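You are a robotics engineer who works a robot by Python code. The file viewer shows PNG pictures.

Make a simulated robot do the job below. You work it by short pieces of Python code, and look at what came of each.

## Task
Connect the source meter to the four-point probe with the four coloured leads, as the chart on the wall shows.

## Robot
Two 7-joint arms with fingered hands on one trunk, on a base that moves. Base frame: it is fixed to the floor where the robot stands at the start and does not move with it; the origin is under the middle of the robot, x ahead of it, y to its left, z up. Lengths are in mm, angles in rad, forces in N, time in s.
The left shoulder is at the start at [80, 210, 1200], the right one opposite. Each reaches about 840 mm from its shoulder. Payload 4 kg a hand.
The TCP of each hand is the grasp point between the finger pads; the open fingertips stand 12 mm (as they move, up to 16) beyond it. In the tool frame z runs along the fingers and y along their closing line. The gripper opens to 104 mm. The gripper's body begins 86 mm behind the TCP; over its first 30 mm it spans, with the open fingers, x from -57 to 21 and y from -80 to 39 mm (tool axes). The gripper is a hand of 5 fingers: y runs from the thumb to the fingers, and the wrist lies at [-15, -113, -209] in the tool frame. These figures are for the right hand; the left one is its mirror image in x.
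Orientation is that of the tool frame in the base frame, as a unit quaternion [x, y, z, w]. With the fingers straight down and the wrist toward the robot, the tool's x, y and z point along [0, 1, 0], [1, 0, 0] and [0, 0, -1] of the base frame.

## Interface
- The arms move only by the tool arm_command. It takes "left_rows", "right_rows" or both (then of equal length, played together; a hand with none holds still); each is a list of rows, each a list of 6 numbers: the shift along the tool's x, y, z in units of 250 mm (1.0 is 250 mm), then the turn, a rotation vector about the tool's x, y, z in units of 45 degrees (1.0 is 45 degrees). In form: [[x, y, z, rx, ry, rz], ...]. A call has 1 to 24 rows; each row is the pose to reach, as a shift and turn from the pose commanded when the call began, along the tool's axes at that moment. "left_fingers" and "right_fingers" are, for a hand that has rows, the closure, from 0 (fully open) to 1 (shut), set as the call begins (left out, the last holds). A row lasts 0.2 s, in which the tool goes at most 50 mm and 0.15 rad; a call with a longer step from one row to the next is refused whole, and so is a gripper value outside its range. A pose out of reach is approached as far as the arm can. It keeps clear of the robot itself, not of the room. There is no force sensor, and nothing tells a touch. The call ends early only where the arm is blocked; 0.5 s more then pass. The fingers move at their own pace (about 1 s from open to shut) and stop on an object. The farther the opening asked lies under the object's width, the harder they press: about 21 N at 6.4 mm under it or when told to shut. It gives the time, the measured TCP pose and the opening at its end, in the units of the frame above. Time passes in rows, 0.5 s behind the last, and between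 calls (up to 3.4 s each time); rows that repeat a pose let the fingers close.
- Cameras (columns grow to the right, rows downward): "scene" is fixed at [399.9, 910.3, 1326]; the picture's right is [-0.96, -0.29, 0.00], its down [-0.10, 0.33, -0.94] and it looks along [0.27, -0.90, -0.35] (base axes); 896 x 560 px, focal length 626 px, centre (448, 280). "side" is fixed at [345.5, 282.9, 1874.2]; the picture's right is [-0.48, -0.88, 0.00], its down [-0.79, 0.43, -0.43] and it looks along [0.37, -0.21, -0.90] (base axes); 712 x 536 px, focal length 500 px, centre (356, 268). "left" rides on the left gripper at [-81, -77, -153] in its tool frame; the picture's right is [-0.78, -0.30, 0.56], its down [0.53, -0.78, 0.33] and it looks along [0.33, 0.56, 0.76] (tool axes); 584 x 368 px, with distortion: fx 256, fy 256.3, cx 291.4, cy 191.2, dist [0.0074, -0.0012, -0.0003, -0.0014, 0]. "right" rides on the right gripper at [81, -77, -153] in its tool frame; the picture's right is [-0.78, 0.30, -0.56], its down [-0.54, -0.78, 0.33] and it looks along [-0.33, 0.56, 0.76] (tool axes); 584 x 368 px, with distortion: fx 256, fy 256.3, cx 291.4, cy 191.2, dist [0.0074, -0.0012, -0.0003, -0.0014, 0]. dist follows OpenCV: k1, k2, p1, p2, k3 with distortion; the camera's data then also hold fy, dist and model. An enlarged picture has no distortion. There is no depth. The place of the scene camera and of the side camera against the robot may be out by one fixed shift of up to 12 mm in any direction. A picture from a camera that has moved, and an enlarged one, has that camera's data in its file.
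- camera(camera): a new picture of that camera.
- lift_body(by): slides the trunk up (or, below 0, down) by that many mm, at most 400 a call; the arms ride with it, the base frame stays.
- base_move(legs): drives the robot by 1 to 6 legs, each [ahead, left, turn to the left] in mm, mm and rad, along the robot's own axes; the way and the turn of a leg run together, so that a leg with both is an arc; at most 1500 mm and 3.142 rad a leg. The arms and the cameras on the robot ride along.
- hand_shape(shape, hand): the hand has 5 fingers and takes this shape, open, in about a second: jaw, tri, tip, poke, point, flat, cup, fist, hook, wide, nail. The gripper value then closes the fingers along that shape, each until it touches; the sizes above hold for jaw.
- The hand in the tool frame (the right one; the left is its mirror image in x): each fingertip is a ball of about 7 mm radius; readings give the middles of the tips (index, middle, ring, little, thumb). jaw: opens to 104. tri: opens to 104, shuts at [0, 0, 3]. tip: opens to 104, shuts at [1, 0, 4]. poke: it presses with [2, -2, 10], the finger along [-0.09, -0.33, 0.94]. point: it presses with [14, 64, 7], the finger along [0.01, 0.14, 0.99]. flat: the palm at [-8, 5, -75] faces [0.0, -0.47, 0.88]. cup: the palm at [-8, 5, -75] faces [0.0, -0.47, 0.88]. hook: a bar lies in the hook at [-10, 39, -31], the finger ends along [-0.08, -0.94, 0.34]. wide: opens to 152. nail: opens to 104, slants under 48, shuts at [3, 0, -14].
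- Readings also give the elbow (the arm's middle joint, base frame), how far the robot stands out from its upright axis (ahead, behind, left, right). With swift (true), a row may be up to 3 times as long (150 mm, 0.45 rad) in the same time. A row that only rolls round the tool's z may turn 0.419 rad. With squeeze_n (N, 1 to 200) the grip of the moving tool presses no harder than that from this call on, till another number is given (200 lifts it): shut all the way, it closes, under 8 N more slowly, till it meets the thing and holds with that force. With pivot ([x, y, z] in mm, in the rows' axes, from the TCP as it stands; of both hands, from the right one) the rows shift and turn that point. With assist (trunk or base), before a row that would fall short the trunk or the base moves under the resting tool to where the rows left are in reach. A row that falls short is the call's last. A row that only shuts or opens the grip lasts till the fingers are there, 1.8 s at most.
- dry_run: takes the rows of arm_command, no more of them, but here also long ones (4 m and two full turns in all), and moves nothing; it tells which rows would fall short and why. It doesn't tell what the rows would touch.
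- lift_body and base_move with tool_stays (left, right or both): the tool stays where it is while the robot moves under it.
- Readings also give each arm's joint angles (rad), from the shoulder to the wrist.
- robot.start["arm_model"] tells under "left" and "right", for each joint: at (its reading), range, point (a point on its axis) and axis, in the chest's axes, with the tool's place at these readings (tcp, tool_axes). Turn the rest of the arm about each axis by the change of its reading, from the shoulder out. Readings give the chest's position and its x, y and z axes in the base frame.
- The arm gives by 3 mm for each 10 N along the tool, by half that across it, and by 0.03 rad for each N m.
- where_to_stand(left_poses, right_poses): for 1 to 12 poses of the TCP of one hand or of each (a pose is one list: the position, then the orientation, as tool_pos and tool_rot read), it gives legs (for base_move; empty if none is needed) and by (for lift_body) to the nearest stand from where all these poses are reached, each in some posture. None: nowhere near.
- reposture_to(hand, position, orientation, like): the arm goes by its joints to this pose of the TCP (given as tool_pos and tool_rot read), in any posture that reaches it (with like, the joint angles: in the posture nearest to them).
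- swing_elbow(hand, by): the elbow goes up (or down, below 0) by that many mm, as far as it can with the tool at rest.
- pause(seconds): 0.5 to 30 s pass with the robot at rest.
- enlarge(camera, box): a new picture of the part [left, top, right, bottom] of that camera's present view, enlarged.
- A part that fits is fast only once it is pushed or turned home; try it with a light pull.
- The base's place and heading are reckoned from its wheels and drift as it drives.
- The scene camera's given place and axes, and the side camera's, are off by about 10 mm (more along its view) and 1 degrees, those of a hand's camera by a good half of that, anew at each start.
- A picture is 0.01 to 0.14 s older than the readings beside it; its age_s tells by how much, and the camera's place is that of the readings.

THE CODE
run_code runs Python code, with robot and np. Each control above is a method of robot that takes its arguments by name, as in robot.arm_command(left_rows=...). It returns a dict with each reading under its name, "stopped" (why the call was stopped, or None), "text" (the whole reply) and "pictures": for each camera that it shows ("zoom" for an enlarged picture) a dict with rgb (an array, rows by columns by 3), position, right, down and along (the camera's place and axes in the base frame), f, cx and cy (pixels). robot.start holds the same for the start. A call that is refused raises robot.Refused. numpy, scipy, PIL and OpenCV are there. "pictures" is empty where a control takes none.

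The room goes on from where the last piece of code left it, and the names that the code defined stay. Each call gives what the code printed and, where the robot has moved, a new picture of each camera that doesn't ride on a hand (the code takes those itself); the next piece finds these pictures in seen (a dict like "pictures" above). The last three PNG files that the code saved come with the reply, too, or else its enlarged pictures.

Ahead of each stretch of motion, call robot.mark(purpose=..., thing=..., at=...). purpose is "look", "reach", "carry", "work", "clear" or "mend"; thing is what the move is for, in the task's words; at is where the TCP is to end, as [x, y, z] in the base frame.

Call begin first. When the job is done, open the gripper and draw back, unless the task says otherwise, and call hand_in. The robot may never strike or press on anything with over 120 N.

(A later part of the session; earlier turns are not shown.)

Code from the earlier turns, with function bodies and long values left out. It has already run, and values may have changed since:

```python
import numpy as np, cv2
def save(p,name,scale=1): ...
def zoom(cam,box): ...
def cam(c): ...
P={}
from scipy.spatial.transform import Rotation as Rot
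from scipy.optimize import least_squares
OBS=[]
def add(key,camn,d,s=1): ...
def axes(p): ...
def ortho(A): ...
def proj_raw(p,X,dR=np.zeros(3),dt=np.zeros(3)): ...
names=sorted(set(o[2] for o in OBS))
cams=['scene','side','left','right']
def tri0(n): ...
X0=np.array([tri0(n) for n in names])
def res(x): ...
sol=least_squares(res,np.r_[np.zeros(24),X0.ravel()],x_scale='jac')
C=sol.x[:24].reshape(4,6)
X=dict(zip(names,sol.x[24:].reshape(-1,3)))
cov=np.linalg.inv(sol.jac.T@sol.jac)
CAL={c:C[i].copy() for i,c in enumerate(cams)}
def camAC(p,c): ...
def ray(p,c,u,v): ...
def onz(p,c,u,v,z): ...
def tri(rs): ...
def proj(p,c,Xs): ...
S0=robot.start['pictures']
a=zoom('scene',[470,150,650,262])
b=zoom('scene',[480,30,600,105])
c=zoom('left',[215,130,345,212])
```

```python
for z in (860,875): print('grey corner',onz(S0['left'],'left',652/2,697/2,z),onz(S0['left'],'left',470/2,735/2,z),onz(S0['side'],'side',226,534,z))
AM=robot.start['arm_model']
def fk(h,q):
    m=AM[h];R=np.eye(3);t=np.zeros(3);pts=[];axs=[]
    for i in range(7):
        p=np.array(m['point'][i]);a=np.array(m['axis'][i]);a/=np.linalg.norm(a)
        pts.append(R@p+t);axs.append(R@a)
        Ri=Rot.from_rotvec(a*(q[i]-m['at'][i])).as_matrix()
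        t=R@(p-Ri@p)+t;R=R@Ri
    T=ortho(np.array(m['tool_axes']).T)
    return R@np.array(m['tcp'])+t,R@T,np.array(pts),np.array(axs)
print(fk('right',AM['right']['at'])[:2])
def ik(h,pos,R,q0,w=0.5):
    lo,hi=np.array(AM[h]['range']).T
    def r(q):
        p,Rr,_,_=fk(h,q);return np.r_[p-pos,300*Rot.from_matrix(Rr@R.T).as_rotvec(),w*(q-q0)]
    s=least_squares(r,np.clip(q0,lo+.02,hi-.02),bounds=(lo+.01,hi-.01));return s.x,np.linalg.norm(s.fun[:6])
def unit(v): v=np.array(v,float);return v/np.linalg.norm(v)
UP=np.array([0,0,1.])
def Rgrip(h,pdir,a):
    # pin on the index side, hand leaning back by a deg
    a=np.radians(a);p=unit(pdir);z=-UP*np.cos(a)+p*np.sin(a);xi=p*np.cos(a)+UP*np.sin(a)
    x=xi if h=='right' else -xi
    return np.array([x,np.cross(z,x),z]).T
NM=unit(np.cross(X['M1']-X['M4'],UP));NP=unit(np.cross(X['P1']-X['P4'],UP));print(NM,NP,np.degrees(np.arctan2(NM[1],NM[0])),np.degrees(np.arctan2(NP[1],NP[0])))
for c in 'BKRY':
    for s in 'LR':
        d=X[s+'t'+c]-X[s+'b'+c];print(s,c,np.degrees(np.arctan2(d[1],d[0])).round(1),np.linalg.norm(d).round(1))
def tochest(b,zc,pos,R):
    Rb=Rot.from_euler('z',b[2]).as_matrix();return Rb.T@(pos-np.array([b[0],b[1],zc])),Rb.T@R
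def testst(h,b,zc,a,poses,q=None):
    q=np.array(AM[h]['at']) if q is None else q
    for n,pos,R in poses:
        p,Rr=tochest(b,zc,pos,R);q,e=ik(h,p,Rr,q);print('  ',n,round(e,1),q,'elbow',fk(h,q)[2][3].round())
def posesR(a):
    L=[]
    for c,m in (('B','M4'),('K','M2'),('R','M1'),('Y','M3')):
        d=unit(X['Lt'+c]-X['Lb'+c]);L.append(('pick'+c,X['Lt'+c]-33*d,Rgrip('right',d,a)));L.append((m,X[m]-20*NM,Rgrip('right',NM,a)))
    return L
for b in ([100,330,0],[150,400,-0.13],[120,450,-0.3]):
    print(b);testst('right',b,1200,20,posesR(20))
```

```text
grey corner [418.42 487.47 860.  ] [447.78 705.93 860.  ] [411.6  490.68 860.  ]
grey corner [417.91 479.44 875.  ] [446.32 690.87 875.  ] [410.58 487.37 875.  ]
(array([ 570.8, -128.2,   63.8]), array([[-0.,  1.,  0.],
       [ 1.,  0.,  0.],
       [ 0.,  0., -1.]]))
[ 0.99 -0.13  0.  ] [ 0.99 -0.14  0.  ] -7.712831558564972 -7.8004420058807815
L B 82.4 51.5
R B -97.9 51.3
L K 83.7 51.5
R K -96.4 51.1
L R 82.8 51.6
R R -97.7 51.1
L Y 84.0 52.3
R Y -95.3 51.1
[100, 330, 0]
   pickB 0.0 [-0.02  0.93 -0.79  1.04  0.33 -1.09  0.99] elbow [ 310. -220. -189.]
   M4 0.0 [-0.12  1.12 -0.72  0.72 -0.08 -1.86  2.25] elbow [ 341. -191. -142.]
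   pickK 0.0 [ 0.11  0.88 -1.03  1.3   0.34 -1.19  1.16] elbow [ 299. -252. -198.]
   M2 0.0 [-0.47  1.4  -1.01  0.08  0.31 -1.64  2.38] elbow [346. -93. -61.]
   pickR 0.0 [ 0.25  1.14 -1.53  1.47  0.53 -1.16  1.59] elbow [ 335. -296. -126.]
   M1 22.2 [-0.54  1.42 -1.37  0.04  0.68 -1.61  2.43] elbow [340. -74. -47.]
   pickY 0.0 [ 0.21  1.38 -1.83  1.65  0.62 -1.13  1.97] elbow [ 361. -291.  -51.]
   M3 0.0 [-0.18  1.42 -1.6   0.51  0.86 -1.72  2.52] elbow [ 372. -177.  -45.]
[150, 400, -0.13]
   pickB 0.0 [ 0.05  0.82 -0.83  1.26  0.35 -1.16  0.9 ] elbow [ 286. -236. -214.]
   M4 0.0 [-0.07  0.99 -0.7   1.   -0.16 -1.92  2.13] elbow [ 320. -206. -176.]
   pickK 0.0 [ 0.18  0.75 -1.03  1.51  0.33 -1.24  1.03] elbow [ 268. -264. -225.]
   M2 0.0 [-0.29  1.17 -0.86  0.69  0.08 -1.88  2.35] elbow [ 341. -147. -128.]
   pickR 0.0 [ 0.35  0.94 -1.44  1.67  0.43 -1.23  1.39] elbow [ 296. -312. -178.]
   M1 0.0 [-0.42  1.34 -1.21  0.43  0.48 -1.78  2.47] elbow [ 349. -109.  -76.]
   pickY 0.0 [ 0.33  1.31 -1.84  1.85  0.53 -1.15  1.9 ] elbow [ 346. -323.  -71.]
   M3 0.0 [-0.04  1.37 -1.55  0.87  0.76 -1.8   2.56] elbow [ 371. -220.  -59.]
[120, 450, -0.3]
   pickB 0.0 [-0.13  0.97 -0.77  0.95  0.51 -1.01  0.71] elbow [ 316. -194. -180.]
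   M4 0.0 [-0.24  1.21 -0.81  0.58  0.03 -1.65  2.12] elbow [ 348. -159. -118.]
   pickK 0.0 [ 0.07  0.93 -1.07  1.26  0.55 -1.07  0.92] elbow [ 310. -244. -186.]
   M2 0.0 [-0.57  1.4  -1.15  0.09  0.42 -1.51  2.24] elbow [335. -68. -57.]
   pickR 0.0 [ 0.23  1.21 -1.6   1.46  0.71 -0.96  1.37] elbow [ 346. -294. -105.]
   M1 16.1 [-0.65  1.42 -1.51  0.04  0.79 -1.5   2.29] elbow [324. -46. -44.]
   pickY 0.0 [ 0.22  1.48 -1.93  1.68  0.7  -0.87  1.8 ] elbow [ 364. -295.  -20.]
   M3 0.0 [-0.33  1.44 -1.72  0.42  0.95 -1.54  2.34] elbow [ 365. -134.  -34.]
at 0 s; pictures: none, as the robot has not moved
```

```python
def posesL(a):
    L=[]
    for c,m in (('B','P3'),('K','P4'),('R','P1'),('Y','P2')):
        d=unit(X['Rt'+c]-X['Rb'+c]);L.append(('pick'+c,X['Rt'+c]-33*d,Rgrip('left',d,a)));L.append((m,X[m]-20*NP,Rgrip('left',NP,a)))
    return L
def rng(h,b,zc,poses):
    q=np.array(AM[h]['at']);Q=[];E=[];el=[]
    for n,pos,R in poses:
        p,Rr=tochest(b,zc,pos,R);q,e=ik(h,p,Rr,q);Q.append(q);E.append(e);el.append(fk(h,q)[2][3][2]+zc)
    Q=np.array(Q);print(b,zc,'err',round(max(E),1),'min',Q.min(0),'max',Q.max(0),'elbow z',round(min(el)))
for a in (20,30):
  print('a',a)
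  for zc in (1200,1300):
    for b in ([170,230,0.75],[150,300,0.5],[130,350,0.3],[110,420,0.3],[110,420,0.6]): rng('right',b,zc,posesR(a))
    for b in ([170,-50,0],[170,-50,-0.3],[170,50,-0.5],[150,-150,-0.13]): rng('left',b,zc,posesL(a))
p=P['d_lp'];im=p['rgb'].astype(float)
from scipy.ndimage import map_coordinates
for c in 'BR':
    d=unit(X['Lt'+c]-X['Lb'+c]);m=X['Lt'+c]-27*d;o=camAC(p,'side')[1];s=unit(np.cross(d,m-o))
    t=np.arange(-9,9.01,.25);uv=proj(p,'side',m+np.outer(t,s));col=np.stack([map_coordinates(im[...,k],[uv[:,1]-.5,uv[:,0]-.5],order=1) for k in range(3)],1)
    sat=col.max(1)-col.min(1);print(c,t[sat>65][[0,-1]])
    t=np.arange(-3,60,.25);uv=proj(p,'side',X['Lt'+c]-np.outer(t,d)+s*5);col=np.stack([map_coordinates(im[...,k],[uv[:,1]-.5,uv[:,0]-.5],order=1) for k in range(3)],1)
    sat=col.max(1)-col.min(1);print(c,t[sat>65][[0,-1]])
```

```text
a 20
[170, 230, 0.75] 1200 err 0.0 min [-0.63  0.02 -0.56  1.2  -1.22 -2.    0.86] max [ 0.61  0.84  0.56  2.13 -0.11 -1.45  2.04] elbow z 900
[150, 300, 0.5] 1200 err 0.0 min [-0.48  0.04 -0.68  1.08 -1.01 -2.    0.77] max [ 0.56  0.87  0.29  2.11  0.04 -1.39  2.06] elbow z 900
[130, 350, 0.3] 1200 err 0.0 min [-0.21  0.13 -0.75  0.88 -0.73 -2.    0.78] max [ 0.46  0.96 -0.08  2.03  0.18 -1.3   2.19] elbow z 900
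[110, 420, 0.3] 1200 err 0.0 min [ 0.06  0.07 -0.75  0.99 -0.63 -2.    0.62] max [ 0.67  0.93 -0.2   2.09  0.27 -1.28  2.14] elbow z 900
[110, 420, 0.6] 1200 err 0.0 min [ 0.27 -0.15 -0.34  1.33 -0.82 -2.    0.41] max [ 0.82  0.71  0.11  2.28  0.22 -1.38  1.88] elbow z 900
[170, -50, 0] 1200 err 0.0 min [-0.58  0.11 -1.05  1.05 -0.65 -2.    0.68] max [ 0.18  0.88 -0.18  2.05  0.38 -1.23  2.08] elbow z 900
[170, -50, -0.3] 1200 err 0.0 min [-0.6  -0.13 -1.09  1.39 -0.93 -2.    0.57] max [ 0.63  0.68  0.28  2.25  0.26 -1.34  1.85] elbow z 900
[170, 50, -0.5] 1200 err 0.0 min [-0.7   0.02 -1.08  1.24 -1.07 -2.    0.75] max [ 0.56  0.78  0.36  2.13  0.15 -1.39  1.96] elbow z 900
[150, -150, -0.13] 1200 err 0.0 min [-0.2  -0.11 -1.02  1.42 -0.71 -2.    0.3 ] max [ 0.67  0.67 -0.03  2.24  0.47 -1.28  1.84] elbow z 900
[170, 230, 0.75] 1300 err 0.0 min [-0.39 -0.16 -0.44  1.04 -0.89 -2.    0.95] max [ 0.53  0.67  0.31  1.91 -0.21 -1.11  2.36] elbow z 1000
[150, 300, 0.5] 1300 err 0.0 min [-0.31 -0.13 -0.59  0.91 -0.83 -1.95  0.88] max [ 0.51  0.75  0.18  1.89 -0.07 -1.07  2.37] elbow z 1000
[130, 350, 0.3] 1300 err 0.0 min [-0.15 -0.05 -0.81  0.69 -0.71 -1.86  0.86] max [ 0.52  0.89 -0.04  1.82  0.08 -1.01  2.42] elbow z 1000
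[110, 420, 0.3] 1300 err 0.0 min [ 0.   -0.11 -0.69  0.81 -0.73 -1.78  0.55] max [ 0.65  0.82  0.01  1.87  0.21 -0.99  2.28] elbow z 1000
[110, 420, 0.6] 1300 err 0.0 min [-0.1  -0.36 -0.26  1.17 -0.88 -1.76  0.29] max [ 0.77  0.58  0.4   2.03  0.2  -0.98  2.05] elbow z 1000
[170, -50, 0] 1300 err 0.0 min [-0.27  0.56 -2.26  0.88 -0.14 -1.84  0.9 ] max [ 0.41  1.28 -0.83  1.83  0.73 -0.91  2.76] elbow z 1042
[170, -50, -0.3] 1300 err 0.0 min [-0.56 -0.3  -1.05  1.24 -0.82 -1.95  0.59] max [ 0.66  0.57  0.23  2.01  0.12 -1.02  2.27] elbow z 1000
[170, 50, -0.5] 1300 err 0.0 min [-0.51 -0.16 -1.07  1.09 -0.81 -2.    0.92] max [ 0.59  0.65  0.15  1.91 -0.02 -1.08  2.36] elbow z 1000
[150, -150, -0.13] 1300 err 71.9 min [ 0.23 -0.93 -1.57  1.33 -1.59 -1.8  -0.26] max [ 1.86  0.59 -0.71  2.    0.37 -1.01  2.11] elbow z 1000
a 30
[170, 230, 0.75] 1200 err 0.0 min [-0.54 -0.14 -0.38  1.28 -1.14 -2.    0.9 ] max [ 0.57  0.72  0.37  2.19 -0.03 -1.27  2.19] elbow z 900
[150, 300, 0.5] 1200 err 0.0 min [-0.34 -0.09 -0.5   1.18 -0.98 -2.    0.82] max [ 0.53  0.76  0.17  2.16  0.12 -1.24  2.23] elbow z 900
[130, 350, 0.3] 1200 err 0.0 min [-0.14  0.01 -0.68  1.01 -0.77 -2.    0.81] max [ 0.51  0.88 -0.14  2.07  0.26 -1.17  2.34] elbow z 900
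[110, 420, 0.3] 1200 err 0.0 min [ 0.06 -0.03 -0.56  1.12 -0.72 -1.93  0.56] max [ 0.63  0.83 -0.17  2.1   0.39 -1.18  2.23] elbow z 901
[110, 420, 0.6] 1200 err 0.0 min [ 0.31 -0.24 -0.27  1.44 -0.84 -1.92  0.34] max [ 0.81  0.61  0.16  2.26  0.39 -1.27  2.02] elbow z 900
[170, -50, 0] 1200 err 0.0 min [-0.41  0.   -0.99  1.18 -0.65 -2.    0.68] max [ 0.3   0.84 -0.31  2.07  0.46 -1.1   2.32] elbow z 900
[170, -50, -0.3] 1200 err 0.0 min [-0.49 -0.25 -0.97  1.49 -0.91 -2.    0.57] max [ 0.68  0.57  0.17  2.27  0.35 -1.21  2.06] elbow z 900
[170, 50, -0.5] 1200 err 0.0 min [-0.64 -0.13 -0.97  1.34 -1.   -2.    0.81] max [ 0.62  0.67  0.25  2.18  0.18 -1.22  2.14] elbow z 901
[150, -150, -0.13] 1200 err 0.0 min [-0.07 -0.17 -0.92  1.53 -0.68 -1.98  0.23] max [ 0.7   0.64 -0.14  2.22  0.61 -1.2   2.11] elbow z 901
[170, 230, 0.75] 1300 err 0.0 min [-0.52 -0.28 -0.32  1.1  -0.97 -1.94  0.88] max [ 0.53  0.59  0.41  1.94 -0.06 -0.92  2.48] elbow z 1000
[150, 300, 0.5] 1300 err 0.0 min [-0.47 -0.24 -0.44  0.99 -0.95 -1.86  0.76] max [ 0.49  0.65  0.31  1.91  0.08 -0.91  2.47] elbow z 1000
[130, 350, 0.3] 1300 err 0.0 min [-0.24 -0.13 -0.61  0.81 -0.85 -1.79  0.72] max [ 0.47  0.78  0.07  1.83  0.22 -0.87  2.51] elbow z 1000
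[110, 420, 0.3] 1300 err 0.0 min [-0.04 -0.17 -0.52  0.93 -0.83 -1.7   0.42] max [ 0.62  0.71  0.07  1.86  0.39 -0.89  2.39] elbow z 1000
[110, 420, 0.6] 1300 err 0.0 min [-0.59 -0.58 -0.17  1.26 -0.99 -1.66  0.17] max [ 0.78  0.47  0.71  2.    0.43 -0.73  2.19] elbow z 1000
[170, -50, 0] 1300 err 0.0 min [-0.23  0.47 -2.39  1.   -0.31 -1.78  0.75] max [ 0.47  1.32 -0.83  1.84  0.61 -0.66  2.96] elbow z 1028
[170, -50, -0.3] 1300 err 17.6 min [ 0.68 -0.94 -1.57  1.34 -1.73 -1.1   0.04] max [ 1.86  0.16 -0.63  2.    0.3  -0.86  2.06] elbow z 1002
[170, 50, -0.5] 1300 err 0.0 min [-0.63 -0.27 -0.91  1.16 -0.91 -1.96  0.83] max [ 0.62  0.57  0.26  1.93  0.09 -0.9   2.51] elbow z 1001
[150, -150, -0.13] 1300 err 47.1 min [ 0.26 -0.88 -1.57  1.41 -1.58 -1.68 -0.4 ] max [ 1.86  0.46 -0.62  1.96  0.58 -0.93  2.2 ] elbow z 1000
B [-6.    6.25]
B [13.   41.25]
R [-6.   6.5]
R [12.75 41.5 ]
at 0 s; pictures: none, as the robot has not moved
```

```python
robot.mark(purpose='reach',thing='blue lead, meter end',at=[750,375,895])
r=robot.hand_shape(shape='tip',hand='right');print(r['text'])
P['h1']=zoom('scene',[470,0,630,110]);P['h2']=zoom('side',[470,120,630,250]);P['h3']=cam('right')
save(P['h1'],'a.png');save(P['h2'],'b.png');save(P['h3'],'c.png',2)
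```

```text
t: 0.9
left_tool_pos: [477.5, 315.0, 1175.9]
left_tool_rot: [0.707, 0.707, -0.001, 0.0]
left_opening: 103.7
left_shape: jaw
left_fingertips: [[-6.0, 58.4, 2.8], [11.5, 59.0, 4.0], [27.2, 59.7, 0.0], [43.2, 57.8, -19.2], [-0.1, -59.8, 1.4]]
left_joint angles: [0.908, 1.401, -0.571, 1.735, 1.068, -2.016, 0.393]
left_elbow: [253.7, 444.0, 1133.8]
right_tool_pos: [577.5, -126.5, 1260.8]
right_tool_rot: [0.707, 0.707, -0.001, 0.0]
right_opening: 98.6
right_shape: tip
right_fingertips: [[0.0, 58.0, 2.3], [-8.8, -4.2, -41.9], [-24.9, -7.0, -52.8], [-36.8, -9.3, -54.8], [-0.1, -59.6, 1.9]]
right_joint angles: [0.22, 1.703, -0.592, 1.199, 0.717, -2.016, 0.524]
right_elbow: [371.8, -286.9, 1222.3]
trunk travel left (down, up): [-575.0, 265.0]
robot x, y, heading: [-0.2, -0.5, 0.003]
stands out: [645.0, 270.0, 523.0, 358.0]
chest position: [2.8, 0.9, 1199.7]
chest axes: [[1.0, 0.0, -0.0029], [0.0, 1.0, -0.0007], [0.0029, 0.0007, 1.0]]
at 1 s; pictures: scene, side, a.png, b.png, c.png
```

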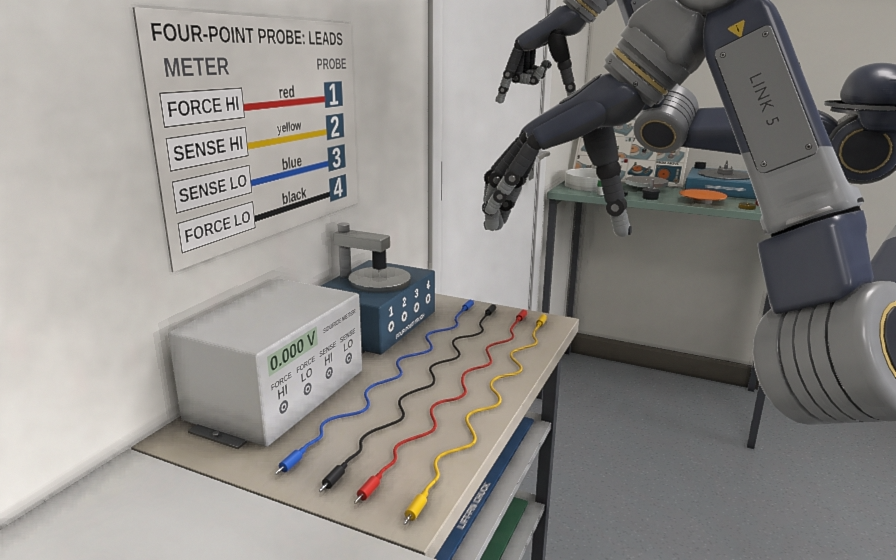

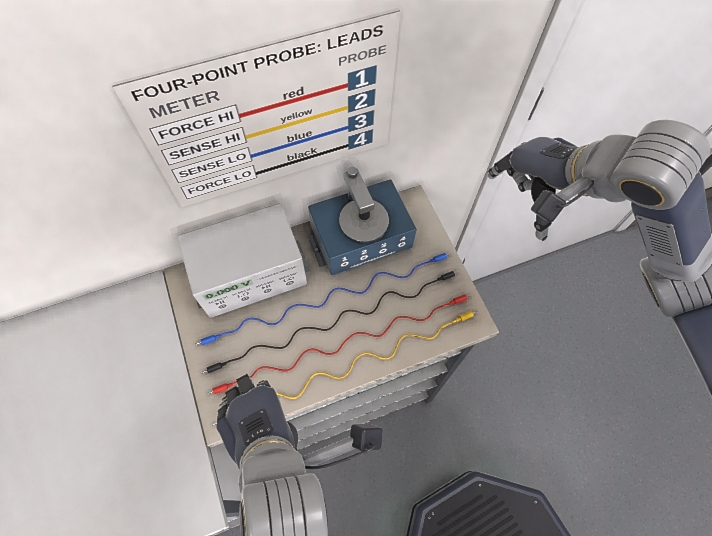

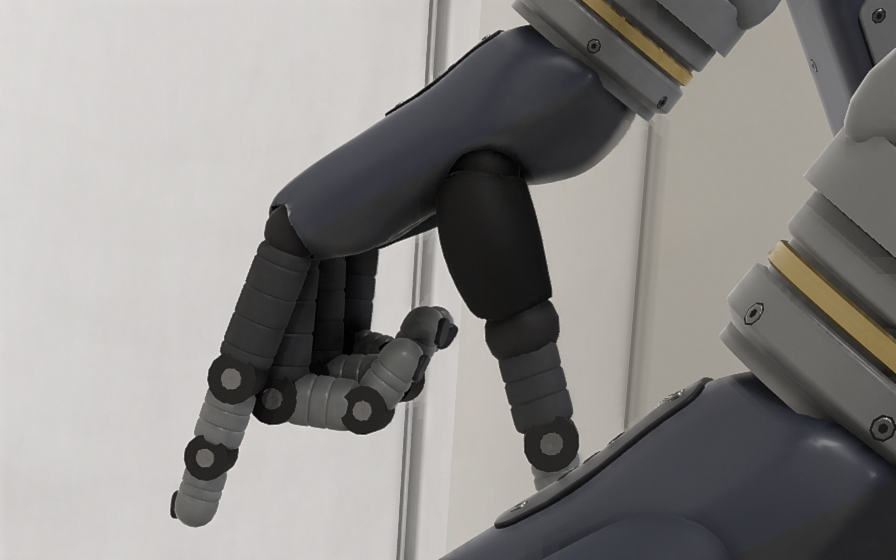

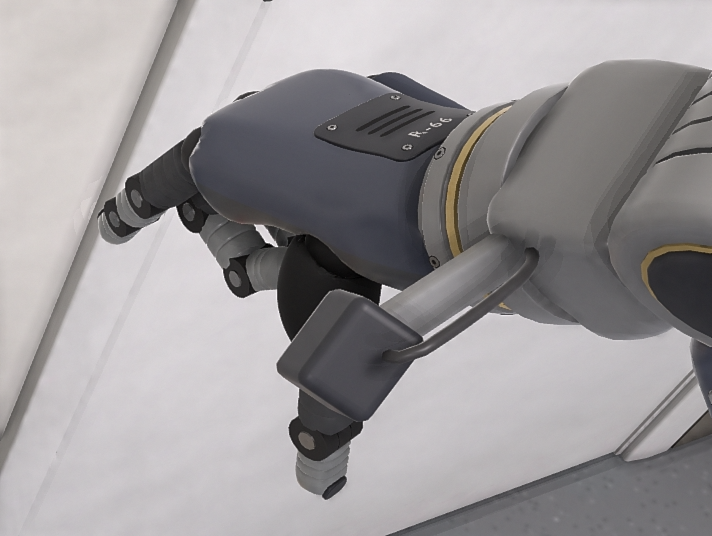

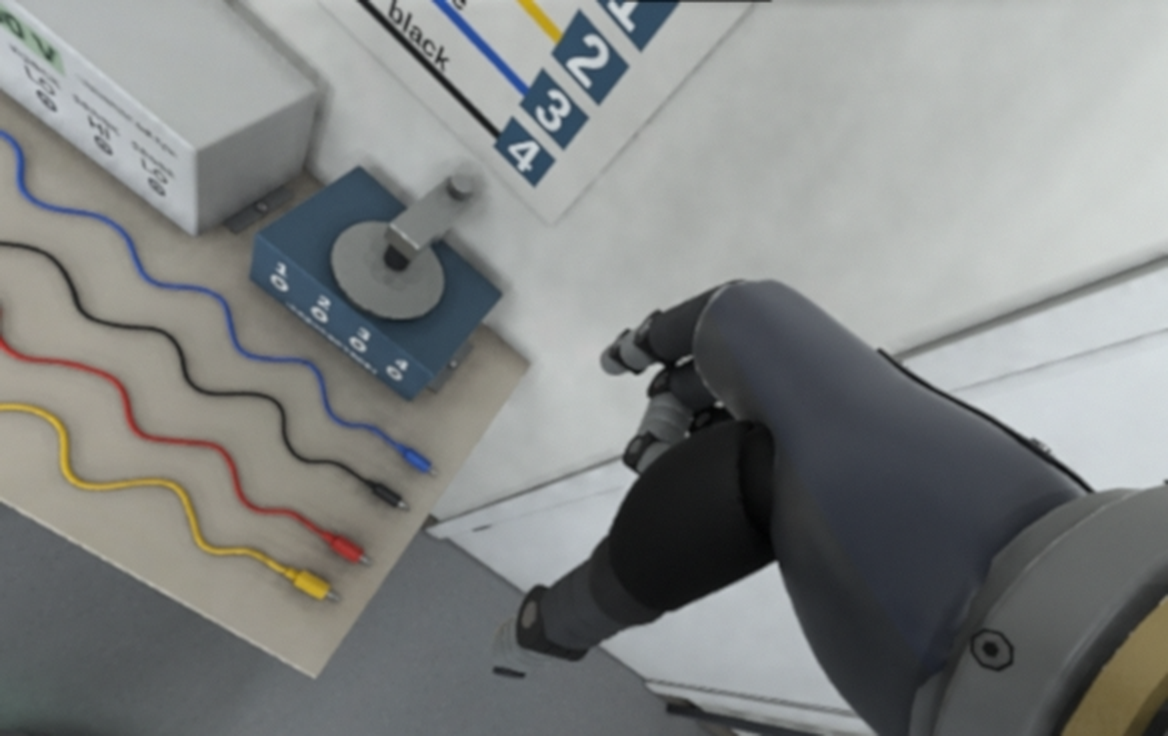

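```python
robot.mark(purpose='reach',thing='blue lead, meter end',at=[750,375,895])
r=robot.base_move(legs=[[226,232,0.7]]);print(r['stopped'],r['robot x, y, heading'])
r=robot.lift_body(by=120);print(r['text']);ST=r
P['R1']=cam('right');save(P['R1'],'a.png',2)
```

```text
None [129.1, 291.1, 0.694]
t: 5.9
left_tool_pos: [295.2, 838.0, 1293.4]
left_tool_rot: [0.427, 0.904, -0.001, -0.001]
left_opening: 103.7
left_shape: jaw
left_fingertips: [[-6.0, 58.4, 2.8], [11.5, 59.0, 4.0], [27.2, 59.7, 0.0], [43.2, 57.8, -19.2], [-0.1, -59.8, 1.4]]
left_joint angles: [0.911, 1.4, -0.571, 1.738, 1.068, -2.016, 0.393]
left_elbow: [37.1, 797.4, 1251.2]
right_tool_pos: [656.3, 561.8, 1379.0]
right_tool_rot: [0.426, 0.905, -0.002, 0.0]
right_opening: 98.5
right_shape: tip
right_fingertips: [[0.0, 58.0, 2.3], [-9.3, -4.7, -47.4], [-26.0, -7.6, -55.1], [-37.7, -7.2, -61.3], [-0.2, -60.1, 1.5]]
right_joint angles: [0.22, 1.703, -0.593, 1.199, 0.719, -2.016, 0.524]
right_elbow: [595.1, 305.5, 1346.7]
trunk travel left (down, up): [-695.0, 145.0]
robot x, y, heading: [129.1, 291.1, 0.694]
stands out: [646.0, 270.0, 523.0, 359.0]
chest position: [130.4, 294.2, 1318.7]
chest axes: [[0.772, 0.6356, -0.0031], [-0.6356, 0.772, -0.0007], [0.0019, 0.0025, 1.0]]
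at 6 s; pictures: scene, side, a.png
```

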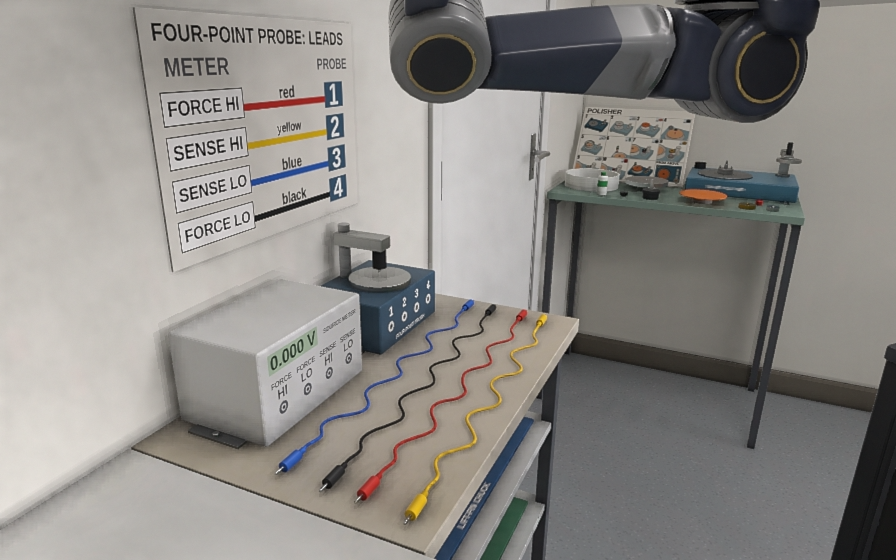

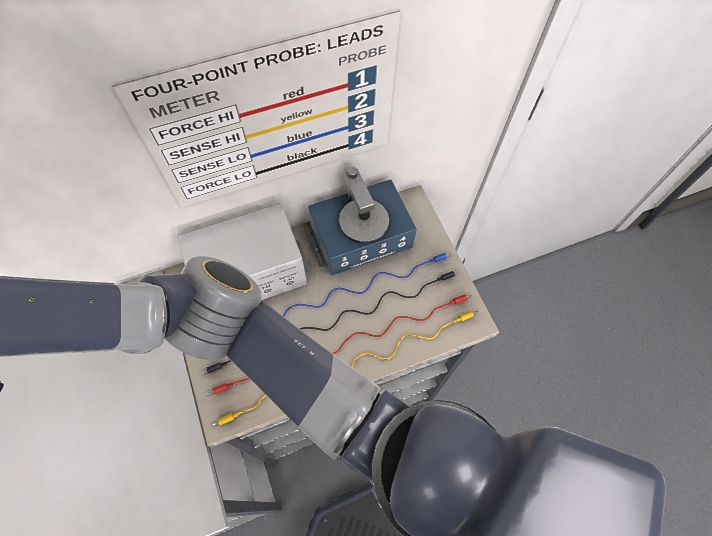

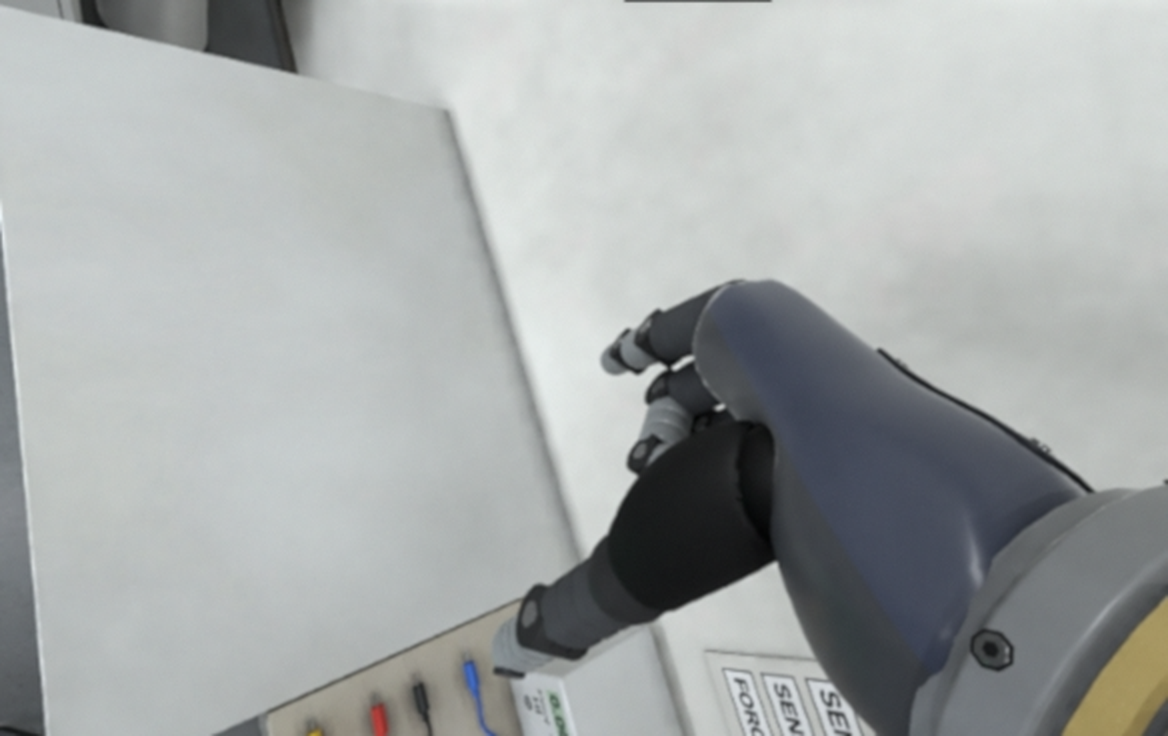

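```python
from scipy.interpolate import PchipInterpolator, CubicSpline
def pose(h,r=None):
    r=r or ST;return np.array(r[h+'_tool_pos'],float),Rot.from_quat(r[h+'_tool_rot']).as_matrix()
CMD={}
def rows_from(p0,R0,poses):
    return [[float(x) for x in np.r_[R0.T@(p-p0)/250,Rot.from_matrix(R0.T@R).as_rotvec()/(np.pi/4)]] for p,R in poses]
def path(p0,R0,wps,vmax=40,wmax=0.13,n=None,ease=True):
    # smooth path through waypoints; rows limited to vmax mm and wmax rad
    ps=np.array([p0]+[w[0] for w in wps]);rs=np.array([np.zeros(3)]+[Rot.from_matrix(R0.T@w[1]).as_rotvec() for w in wps])
    seg=np.maximum(np.linalg.norm(np.diff(ps,axis=0),axis=1)/vmax,np.linalg.norm(np.diff(rs,axis=0),axis=1)/wmax)+1e-3
    s=np.r_[0,np.cumsum(seg)];f=PchipInterpolator(s,np.c_[ps,rs])
    for N in range(n or max(1,int(np.ceil(s[-1]))),60):
        t=np.arange(1,N+1)/N
        if ease and N>2:
            tt=np.linspace(0,1,201);v=np.minimum(1,np.minimum(tt/.15+.25,(1-tt)/.25+.12));cs=np.r_[0,np.cumsum((v[1:]+v[:-1])/2)];t=np.interp(t,tt,cs/cs[-1])
        Y=f(t*s[-1]);out=[(y[:3],R0@Rot.from_rotvec(y[3:]).as_matrix()) for y in Y]
        al=[(p0,R0)]+out
        if all(np.linalg.norm(a[0]-b[0])<=min(vmax*1.15,49) and Rot.from_matrix(a[1].T@b[1]).magnitude()<=min(wmax*1.12,.147) for a,b in zip(al,al[1:])): return out
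def go(h,wps,fingers=None,dry=False,hold=0,quiet=False,**kw):
    global ST
    p0,R0=CMD.get(h) or pose(h)
    pk={k:kw.pop(k) for k in ('vmax','wmax','n','ease') if k in kw}
    ps=path(p0,R0,wps,**pk);ps=ps+[ps[-1]]*hold
    assert len(ps)<=24,len(ps)
    a={h+'_rows':rows_from(p0,R0,ps)}
    if dry: return robot.dry_run(**a)['text']
    if fingers is not None: a[h+'_fingers']=fingers
    r=robot.arm_command(**a,**kw);ST=r;CMD[h]=ps[-1]
    p,R=pose(h)
    if r['stopped']: print('STOPPED',r['stopped']);print(r['text']);CMD[h]=(p,R)
    if not quiet: print('rows',len(ps),'pos',p,'err',p-ps[-1][0],'rot err deg',np.degrees(Rot.from_matrix(R@ps[-1][1].T).as_rotvec()),'open',r[h+'_opening'],'tips',r[h+'_fingertips'][0],r[h+'_fingertips'][4],'q',r[h+'_joint angles'],'elbow',r[h+'_elbow'],'chest z',r['chest position'][2])
    return r
A_T=25
dB=unit(X['LtB']-X['LbB']);RB=Rgrip('right',dB,A_T)
gB=X['LtB']-32*dB
pre=gB+np.array([-20,0,50])
print(go('right',[(pre+[-20,20,110],RB),(pre,RB)],dry=True))
p0,R0=pose('right');RM=Rgrip('right',NM,A_T)
for m in ('M4','M1'):
    print(robot.dry_run(right_rows=rows_from(p0,R0,[(pre,RB),(gB,RB),(pre,RB),(X[m]-60*NM,RM),(X[m]-19*NM,RM)]))['text'])
dY=unit(X['LtY']-X['LbY']);RY=Rgrip('right',dY,A_T)
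print(robot.dry_run(right_rows=rows_from(p0,R0,[(pre,RB),(X['M1']-60*NM,RM),(X['LtY']-32*dY,RY),(X['M3']-19*NM,RM)]))['text'])
```

```text
every row is in reach
right fingertips at the last pose, as now bent (base frame): [[787.0, 368.0, 940.0], [721.0, 348.0, 980.0], [716.0, 331.0, 981.0], [713.0, 318.0, 981.0], [670.0, 384.0, 940.0]]
every row is in reach
right fingertips at the last pose, as now bent (base frame): [[743.0, 128.0, 920.0], [723.0, 193.0, 961.0], [706.0, 199.0, 962.0], [693.0, 201.0, 962.0], [759.0, 245.0, 921.0]]
every row is in reach
right fingertips at the last pose, as now bent (base frame): [[763.0, 270.0, 921.0], [743.0, 335.0, 961.0], [725.0, 341.0, 962.0], [712.0, 344.0, 962.0], [779.0, 387.0, 921.0]]
every row is in reach
right fingertips at the last pose, as now bent (base frame): [[750.0, 175.0, 921.0], [730.0, 240.0, 961.0], [712.0, 246.0, 962.0], [699.0, 249.0, 962.0], [766.0, 292.0, 921.0]]
at 6 s; pictures: scene, side
```

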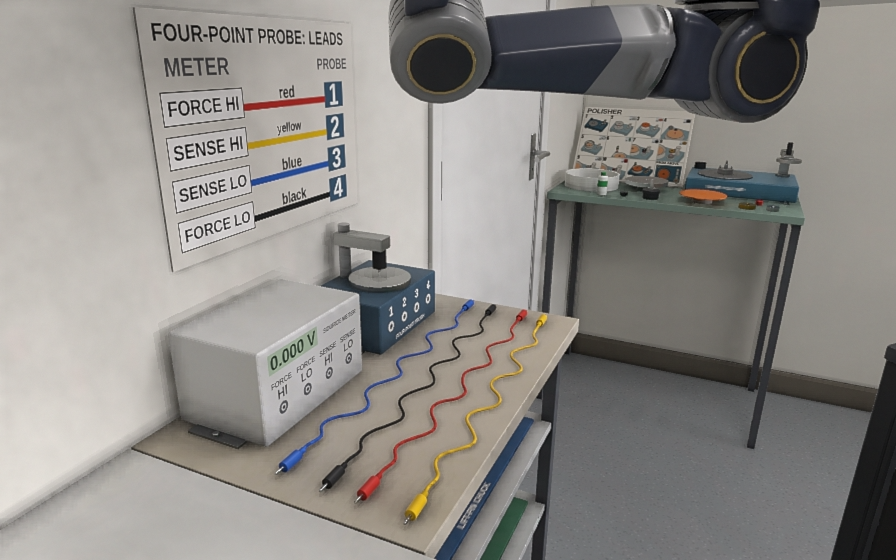

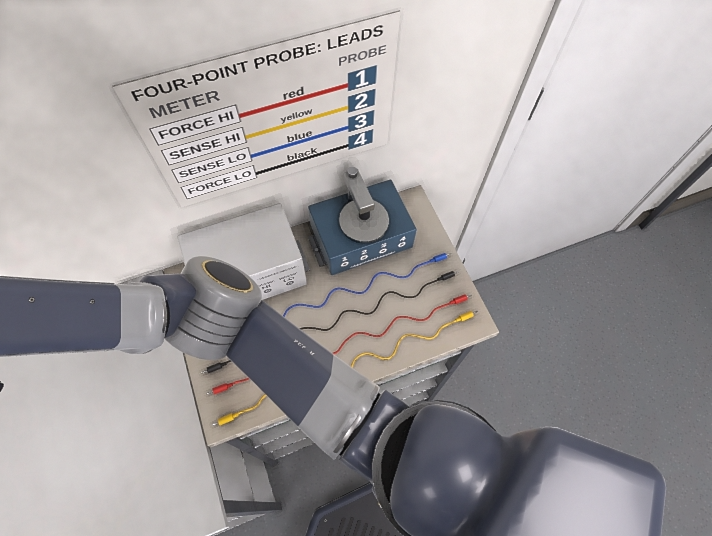

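```python
robot.mark(purpose='reach',thing='blue lead, meter end',at=[float(x) for x in gB])
r=go('right',[(pre+[-20,25,120],RB),(pre,RB)],fingers=0.73)
print(r['text'])
P['R2']=cam('right');save(P['R2'],'a.png',2)
P['s2']=zoom('scene',[220,340,420,500]);save(P['s2'],'b.png')
```

```text
rows 16 pos [730.1 375.8 942.3] err [-0.21 -0.57  1.93] rot err deg [ 0.26  0.1  -0.08] open 25.6 tips [0.4, 20.8, 4.3] [-0.2, -21.8, 2.6] q [1.468, 0.581, -1.587, 1.744, 0.182, -1.051, 1.269] elbow [427.4, 51.5, 1071.4] chest z 1319.8
t: 10.2
left_tool_pos: [296.9, 838.3, 1296.9]
left_tool_rot: [0.427, 0.904, 0.0, -0.001]
left_opening: 103.7
left_shape: jaw
left_fingertips: [[-6.0, 58.4, 2.8], [11.5, 59.0, 4.0], [27.2, 59.7, 0.0], [43.2, 57.8, -19.2], [-0.1, -59.8, 1.4]]
left_joint angles: [0.911, 1.403, -0.576, 1.733, 1.07, -2.011, 0.393]
left_elbow: [35.3, 796.5, 1252.1]
right_tool_pos: [730.1, 375.8, 942.3]
right_tool_rot: [0.735, 0.642, 0.163, -0.144]
right_opening: 25.6
right_shape: tip
right_fingertips: [[0.4, 20.8, 4.3], [-9.3, -4.7, -47.4], [-26.0, -7.6, -55.1], [-36.4, -8.1, -62.3], [-0.2, -21.8, 2.6]]
right_joint angles: [1.468, 0.581, -1.587, 1.744, 0.182, -1.051, 1.269]
right_elbow: [427.4, 51.5, 1071.4]
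right joints allow a turn about the tool's z of: [2.269, -6.283]
trunk travel left (down, up): [-695.0, 145.0]
robot x, y, heading: [129.1, 291.1, 0.694]
stands out: [553.0, 270.0, 522.0, 445.0]
chest position: [130.1, 292.2, 1319.8]
chest axes: [[0.772, 0.6356, -0.0021], [-0.6356, 0.772, -0.0002], [0.0015, 0.0015, 1.0]]
at 10 s; pictures: scene, side, a.png, b.png
```

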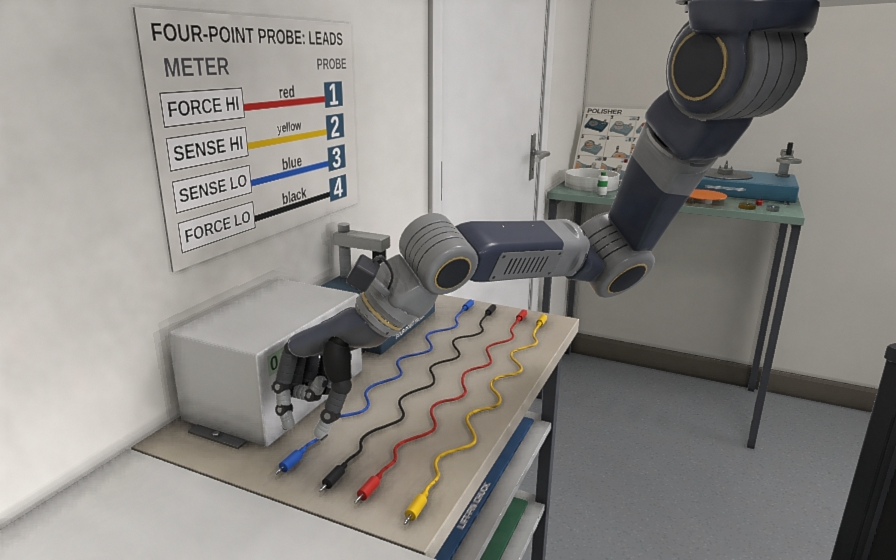

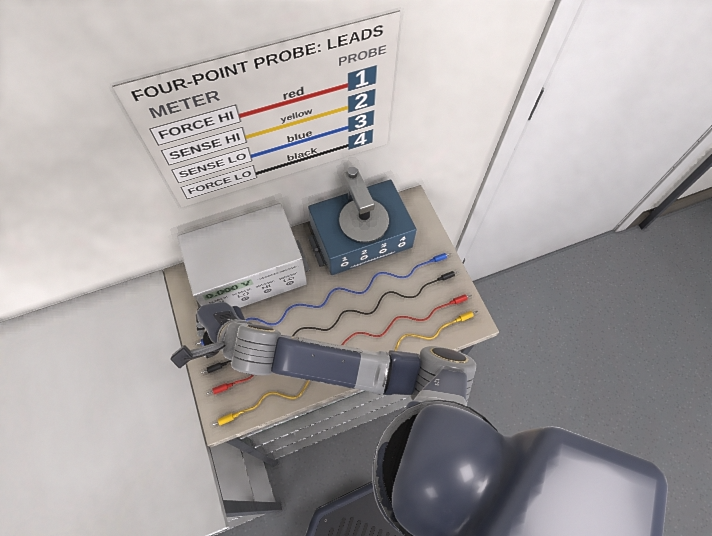

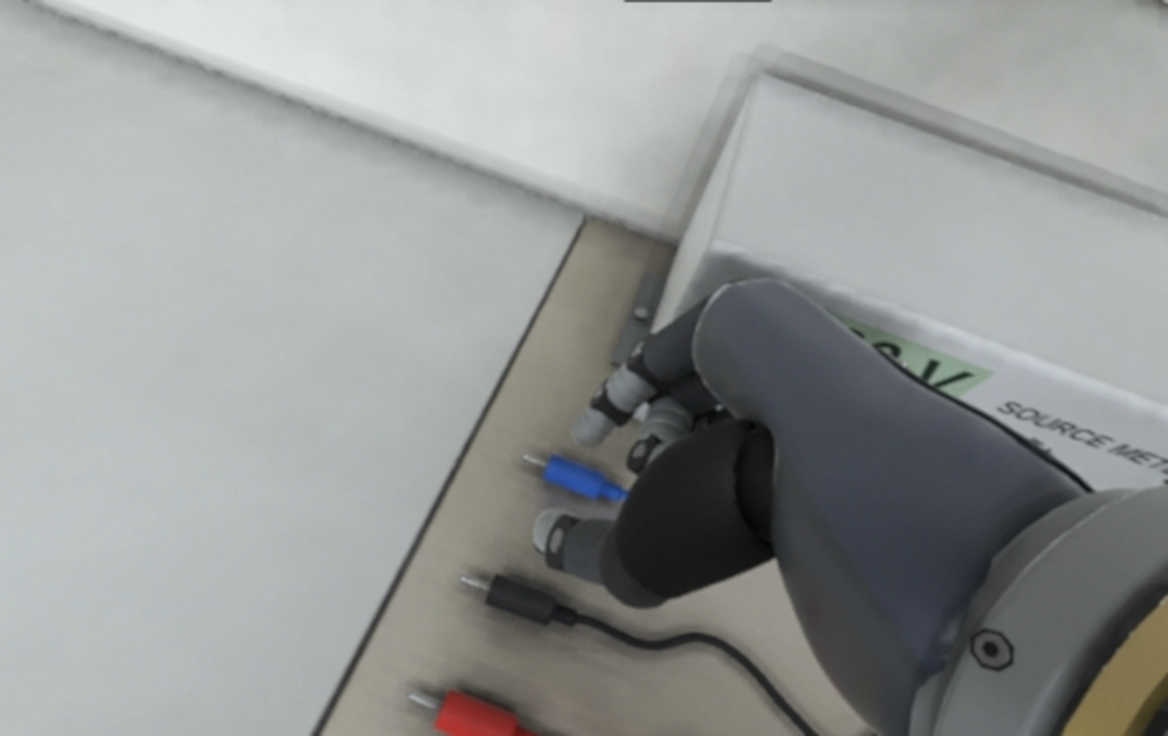

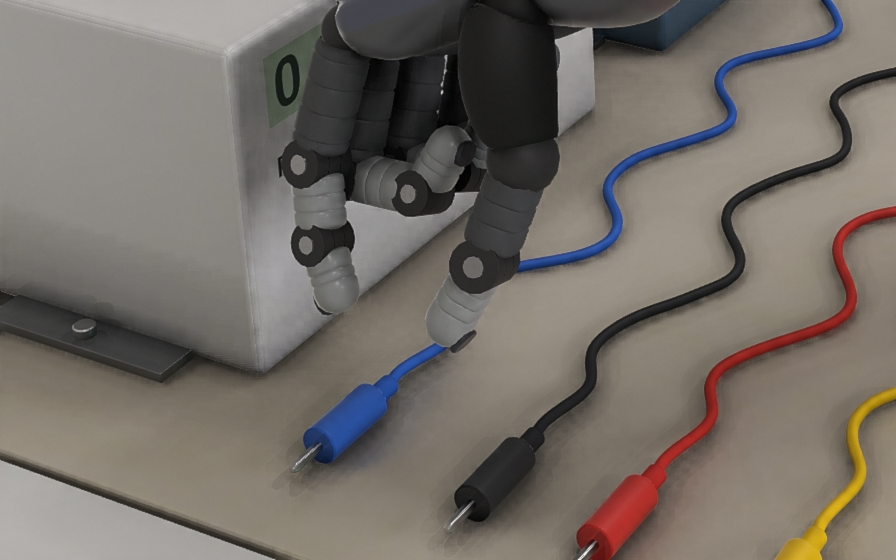

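```python
P['r2a']=zoom('right',[240,190,340,290]);P['r2b']=zoom('right',[190,275,330,367]);P['s2b']=zoom('scene',[255,385,375,485])
save(P['r2a'],'a.png',2);save(P['r2b'],'b.png',1.5);save(P['s2b'],'c.png',1.5)
for k in ('r2a','r2b','s2b'): print({a:(b if a!='rgb' else b.shape) for a,b in P[k].items()})
```

```text
{'position': array([ 655.8,  396. , 1114.9]), 'right': array([ 0.17, -0.97,  0.17]), 'down': array([-0.82, -0.23, -0.53]), 'along': array([ 0.55, -0.05, -0.83]), 'f': 954.4, 'cx': 297.0, 'cy': 4.5, 'age_s': 0.044, 'rgb': (372, 584, 3)}
{'position': array([ 655.8,  396. , 1114.9]), 'right': array([ 0.17, -0.97,  0.17]), 'down': array([-0.82, -0.23, -0.53]), 'along': array([ 0.55, -0.05, -0.83]), 'f': 1039.7, 'cx': 418.4, 'cy': -339.3, 'age_s': 0.044, 'rgb': (372, 584, 3)}
{'position': array([ 400. ,  910.3, 1326. ]), 'right': array([-0.96, -0.29,  0.  ]), 'down': array([-0.1 ,  0.33, -0.94]), 'along': array([ 0.27, -0.9 , -0.35]), 'f': 3506.2, 'cx': 1192.8, 'cy': -588.0, 'age_s': 0.035, 'rgb': (560, 896, 3)}
at 10 s; pictures: a.png, b.png, c.png
```

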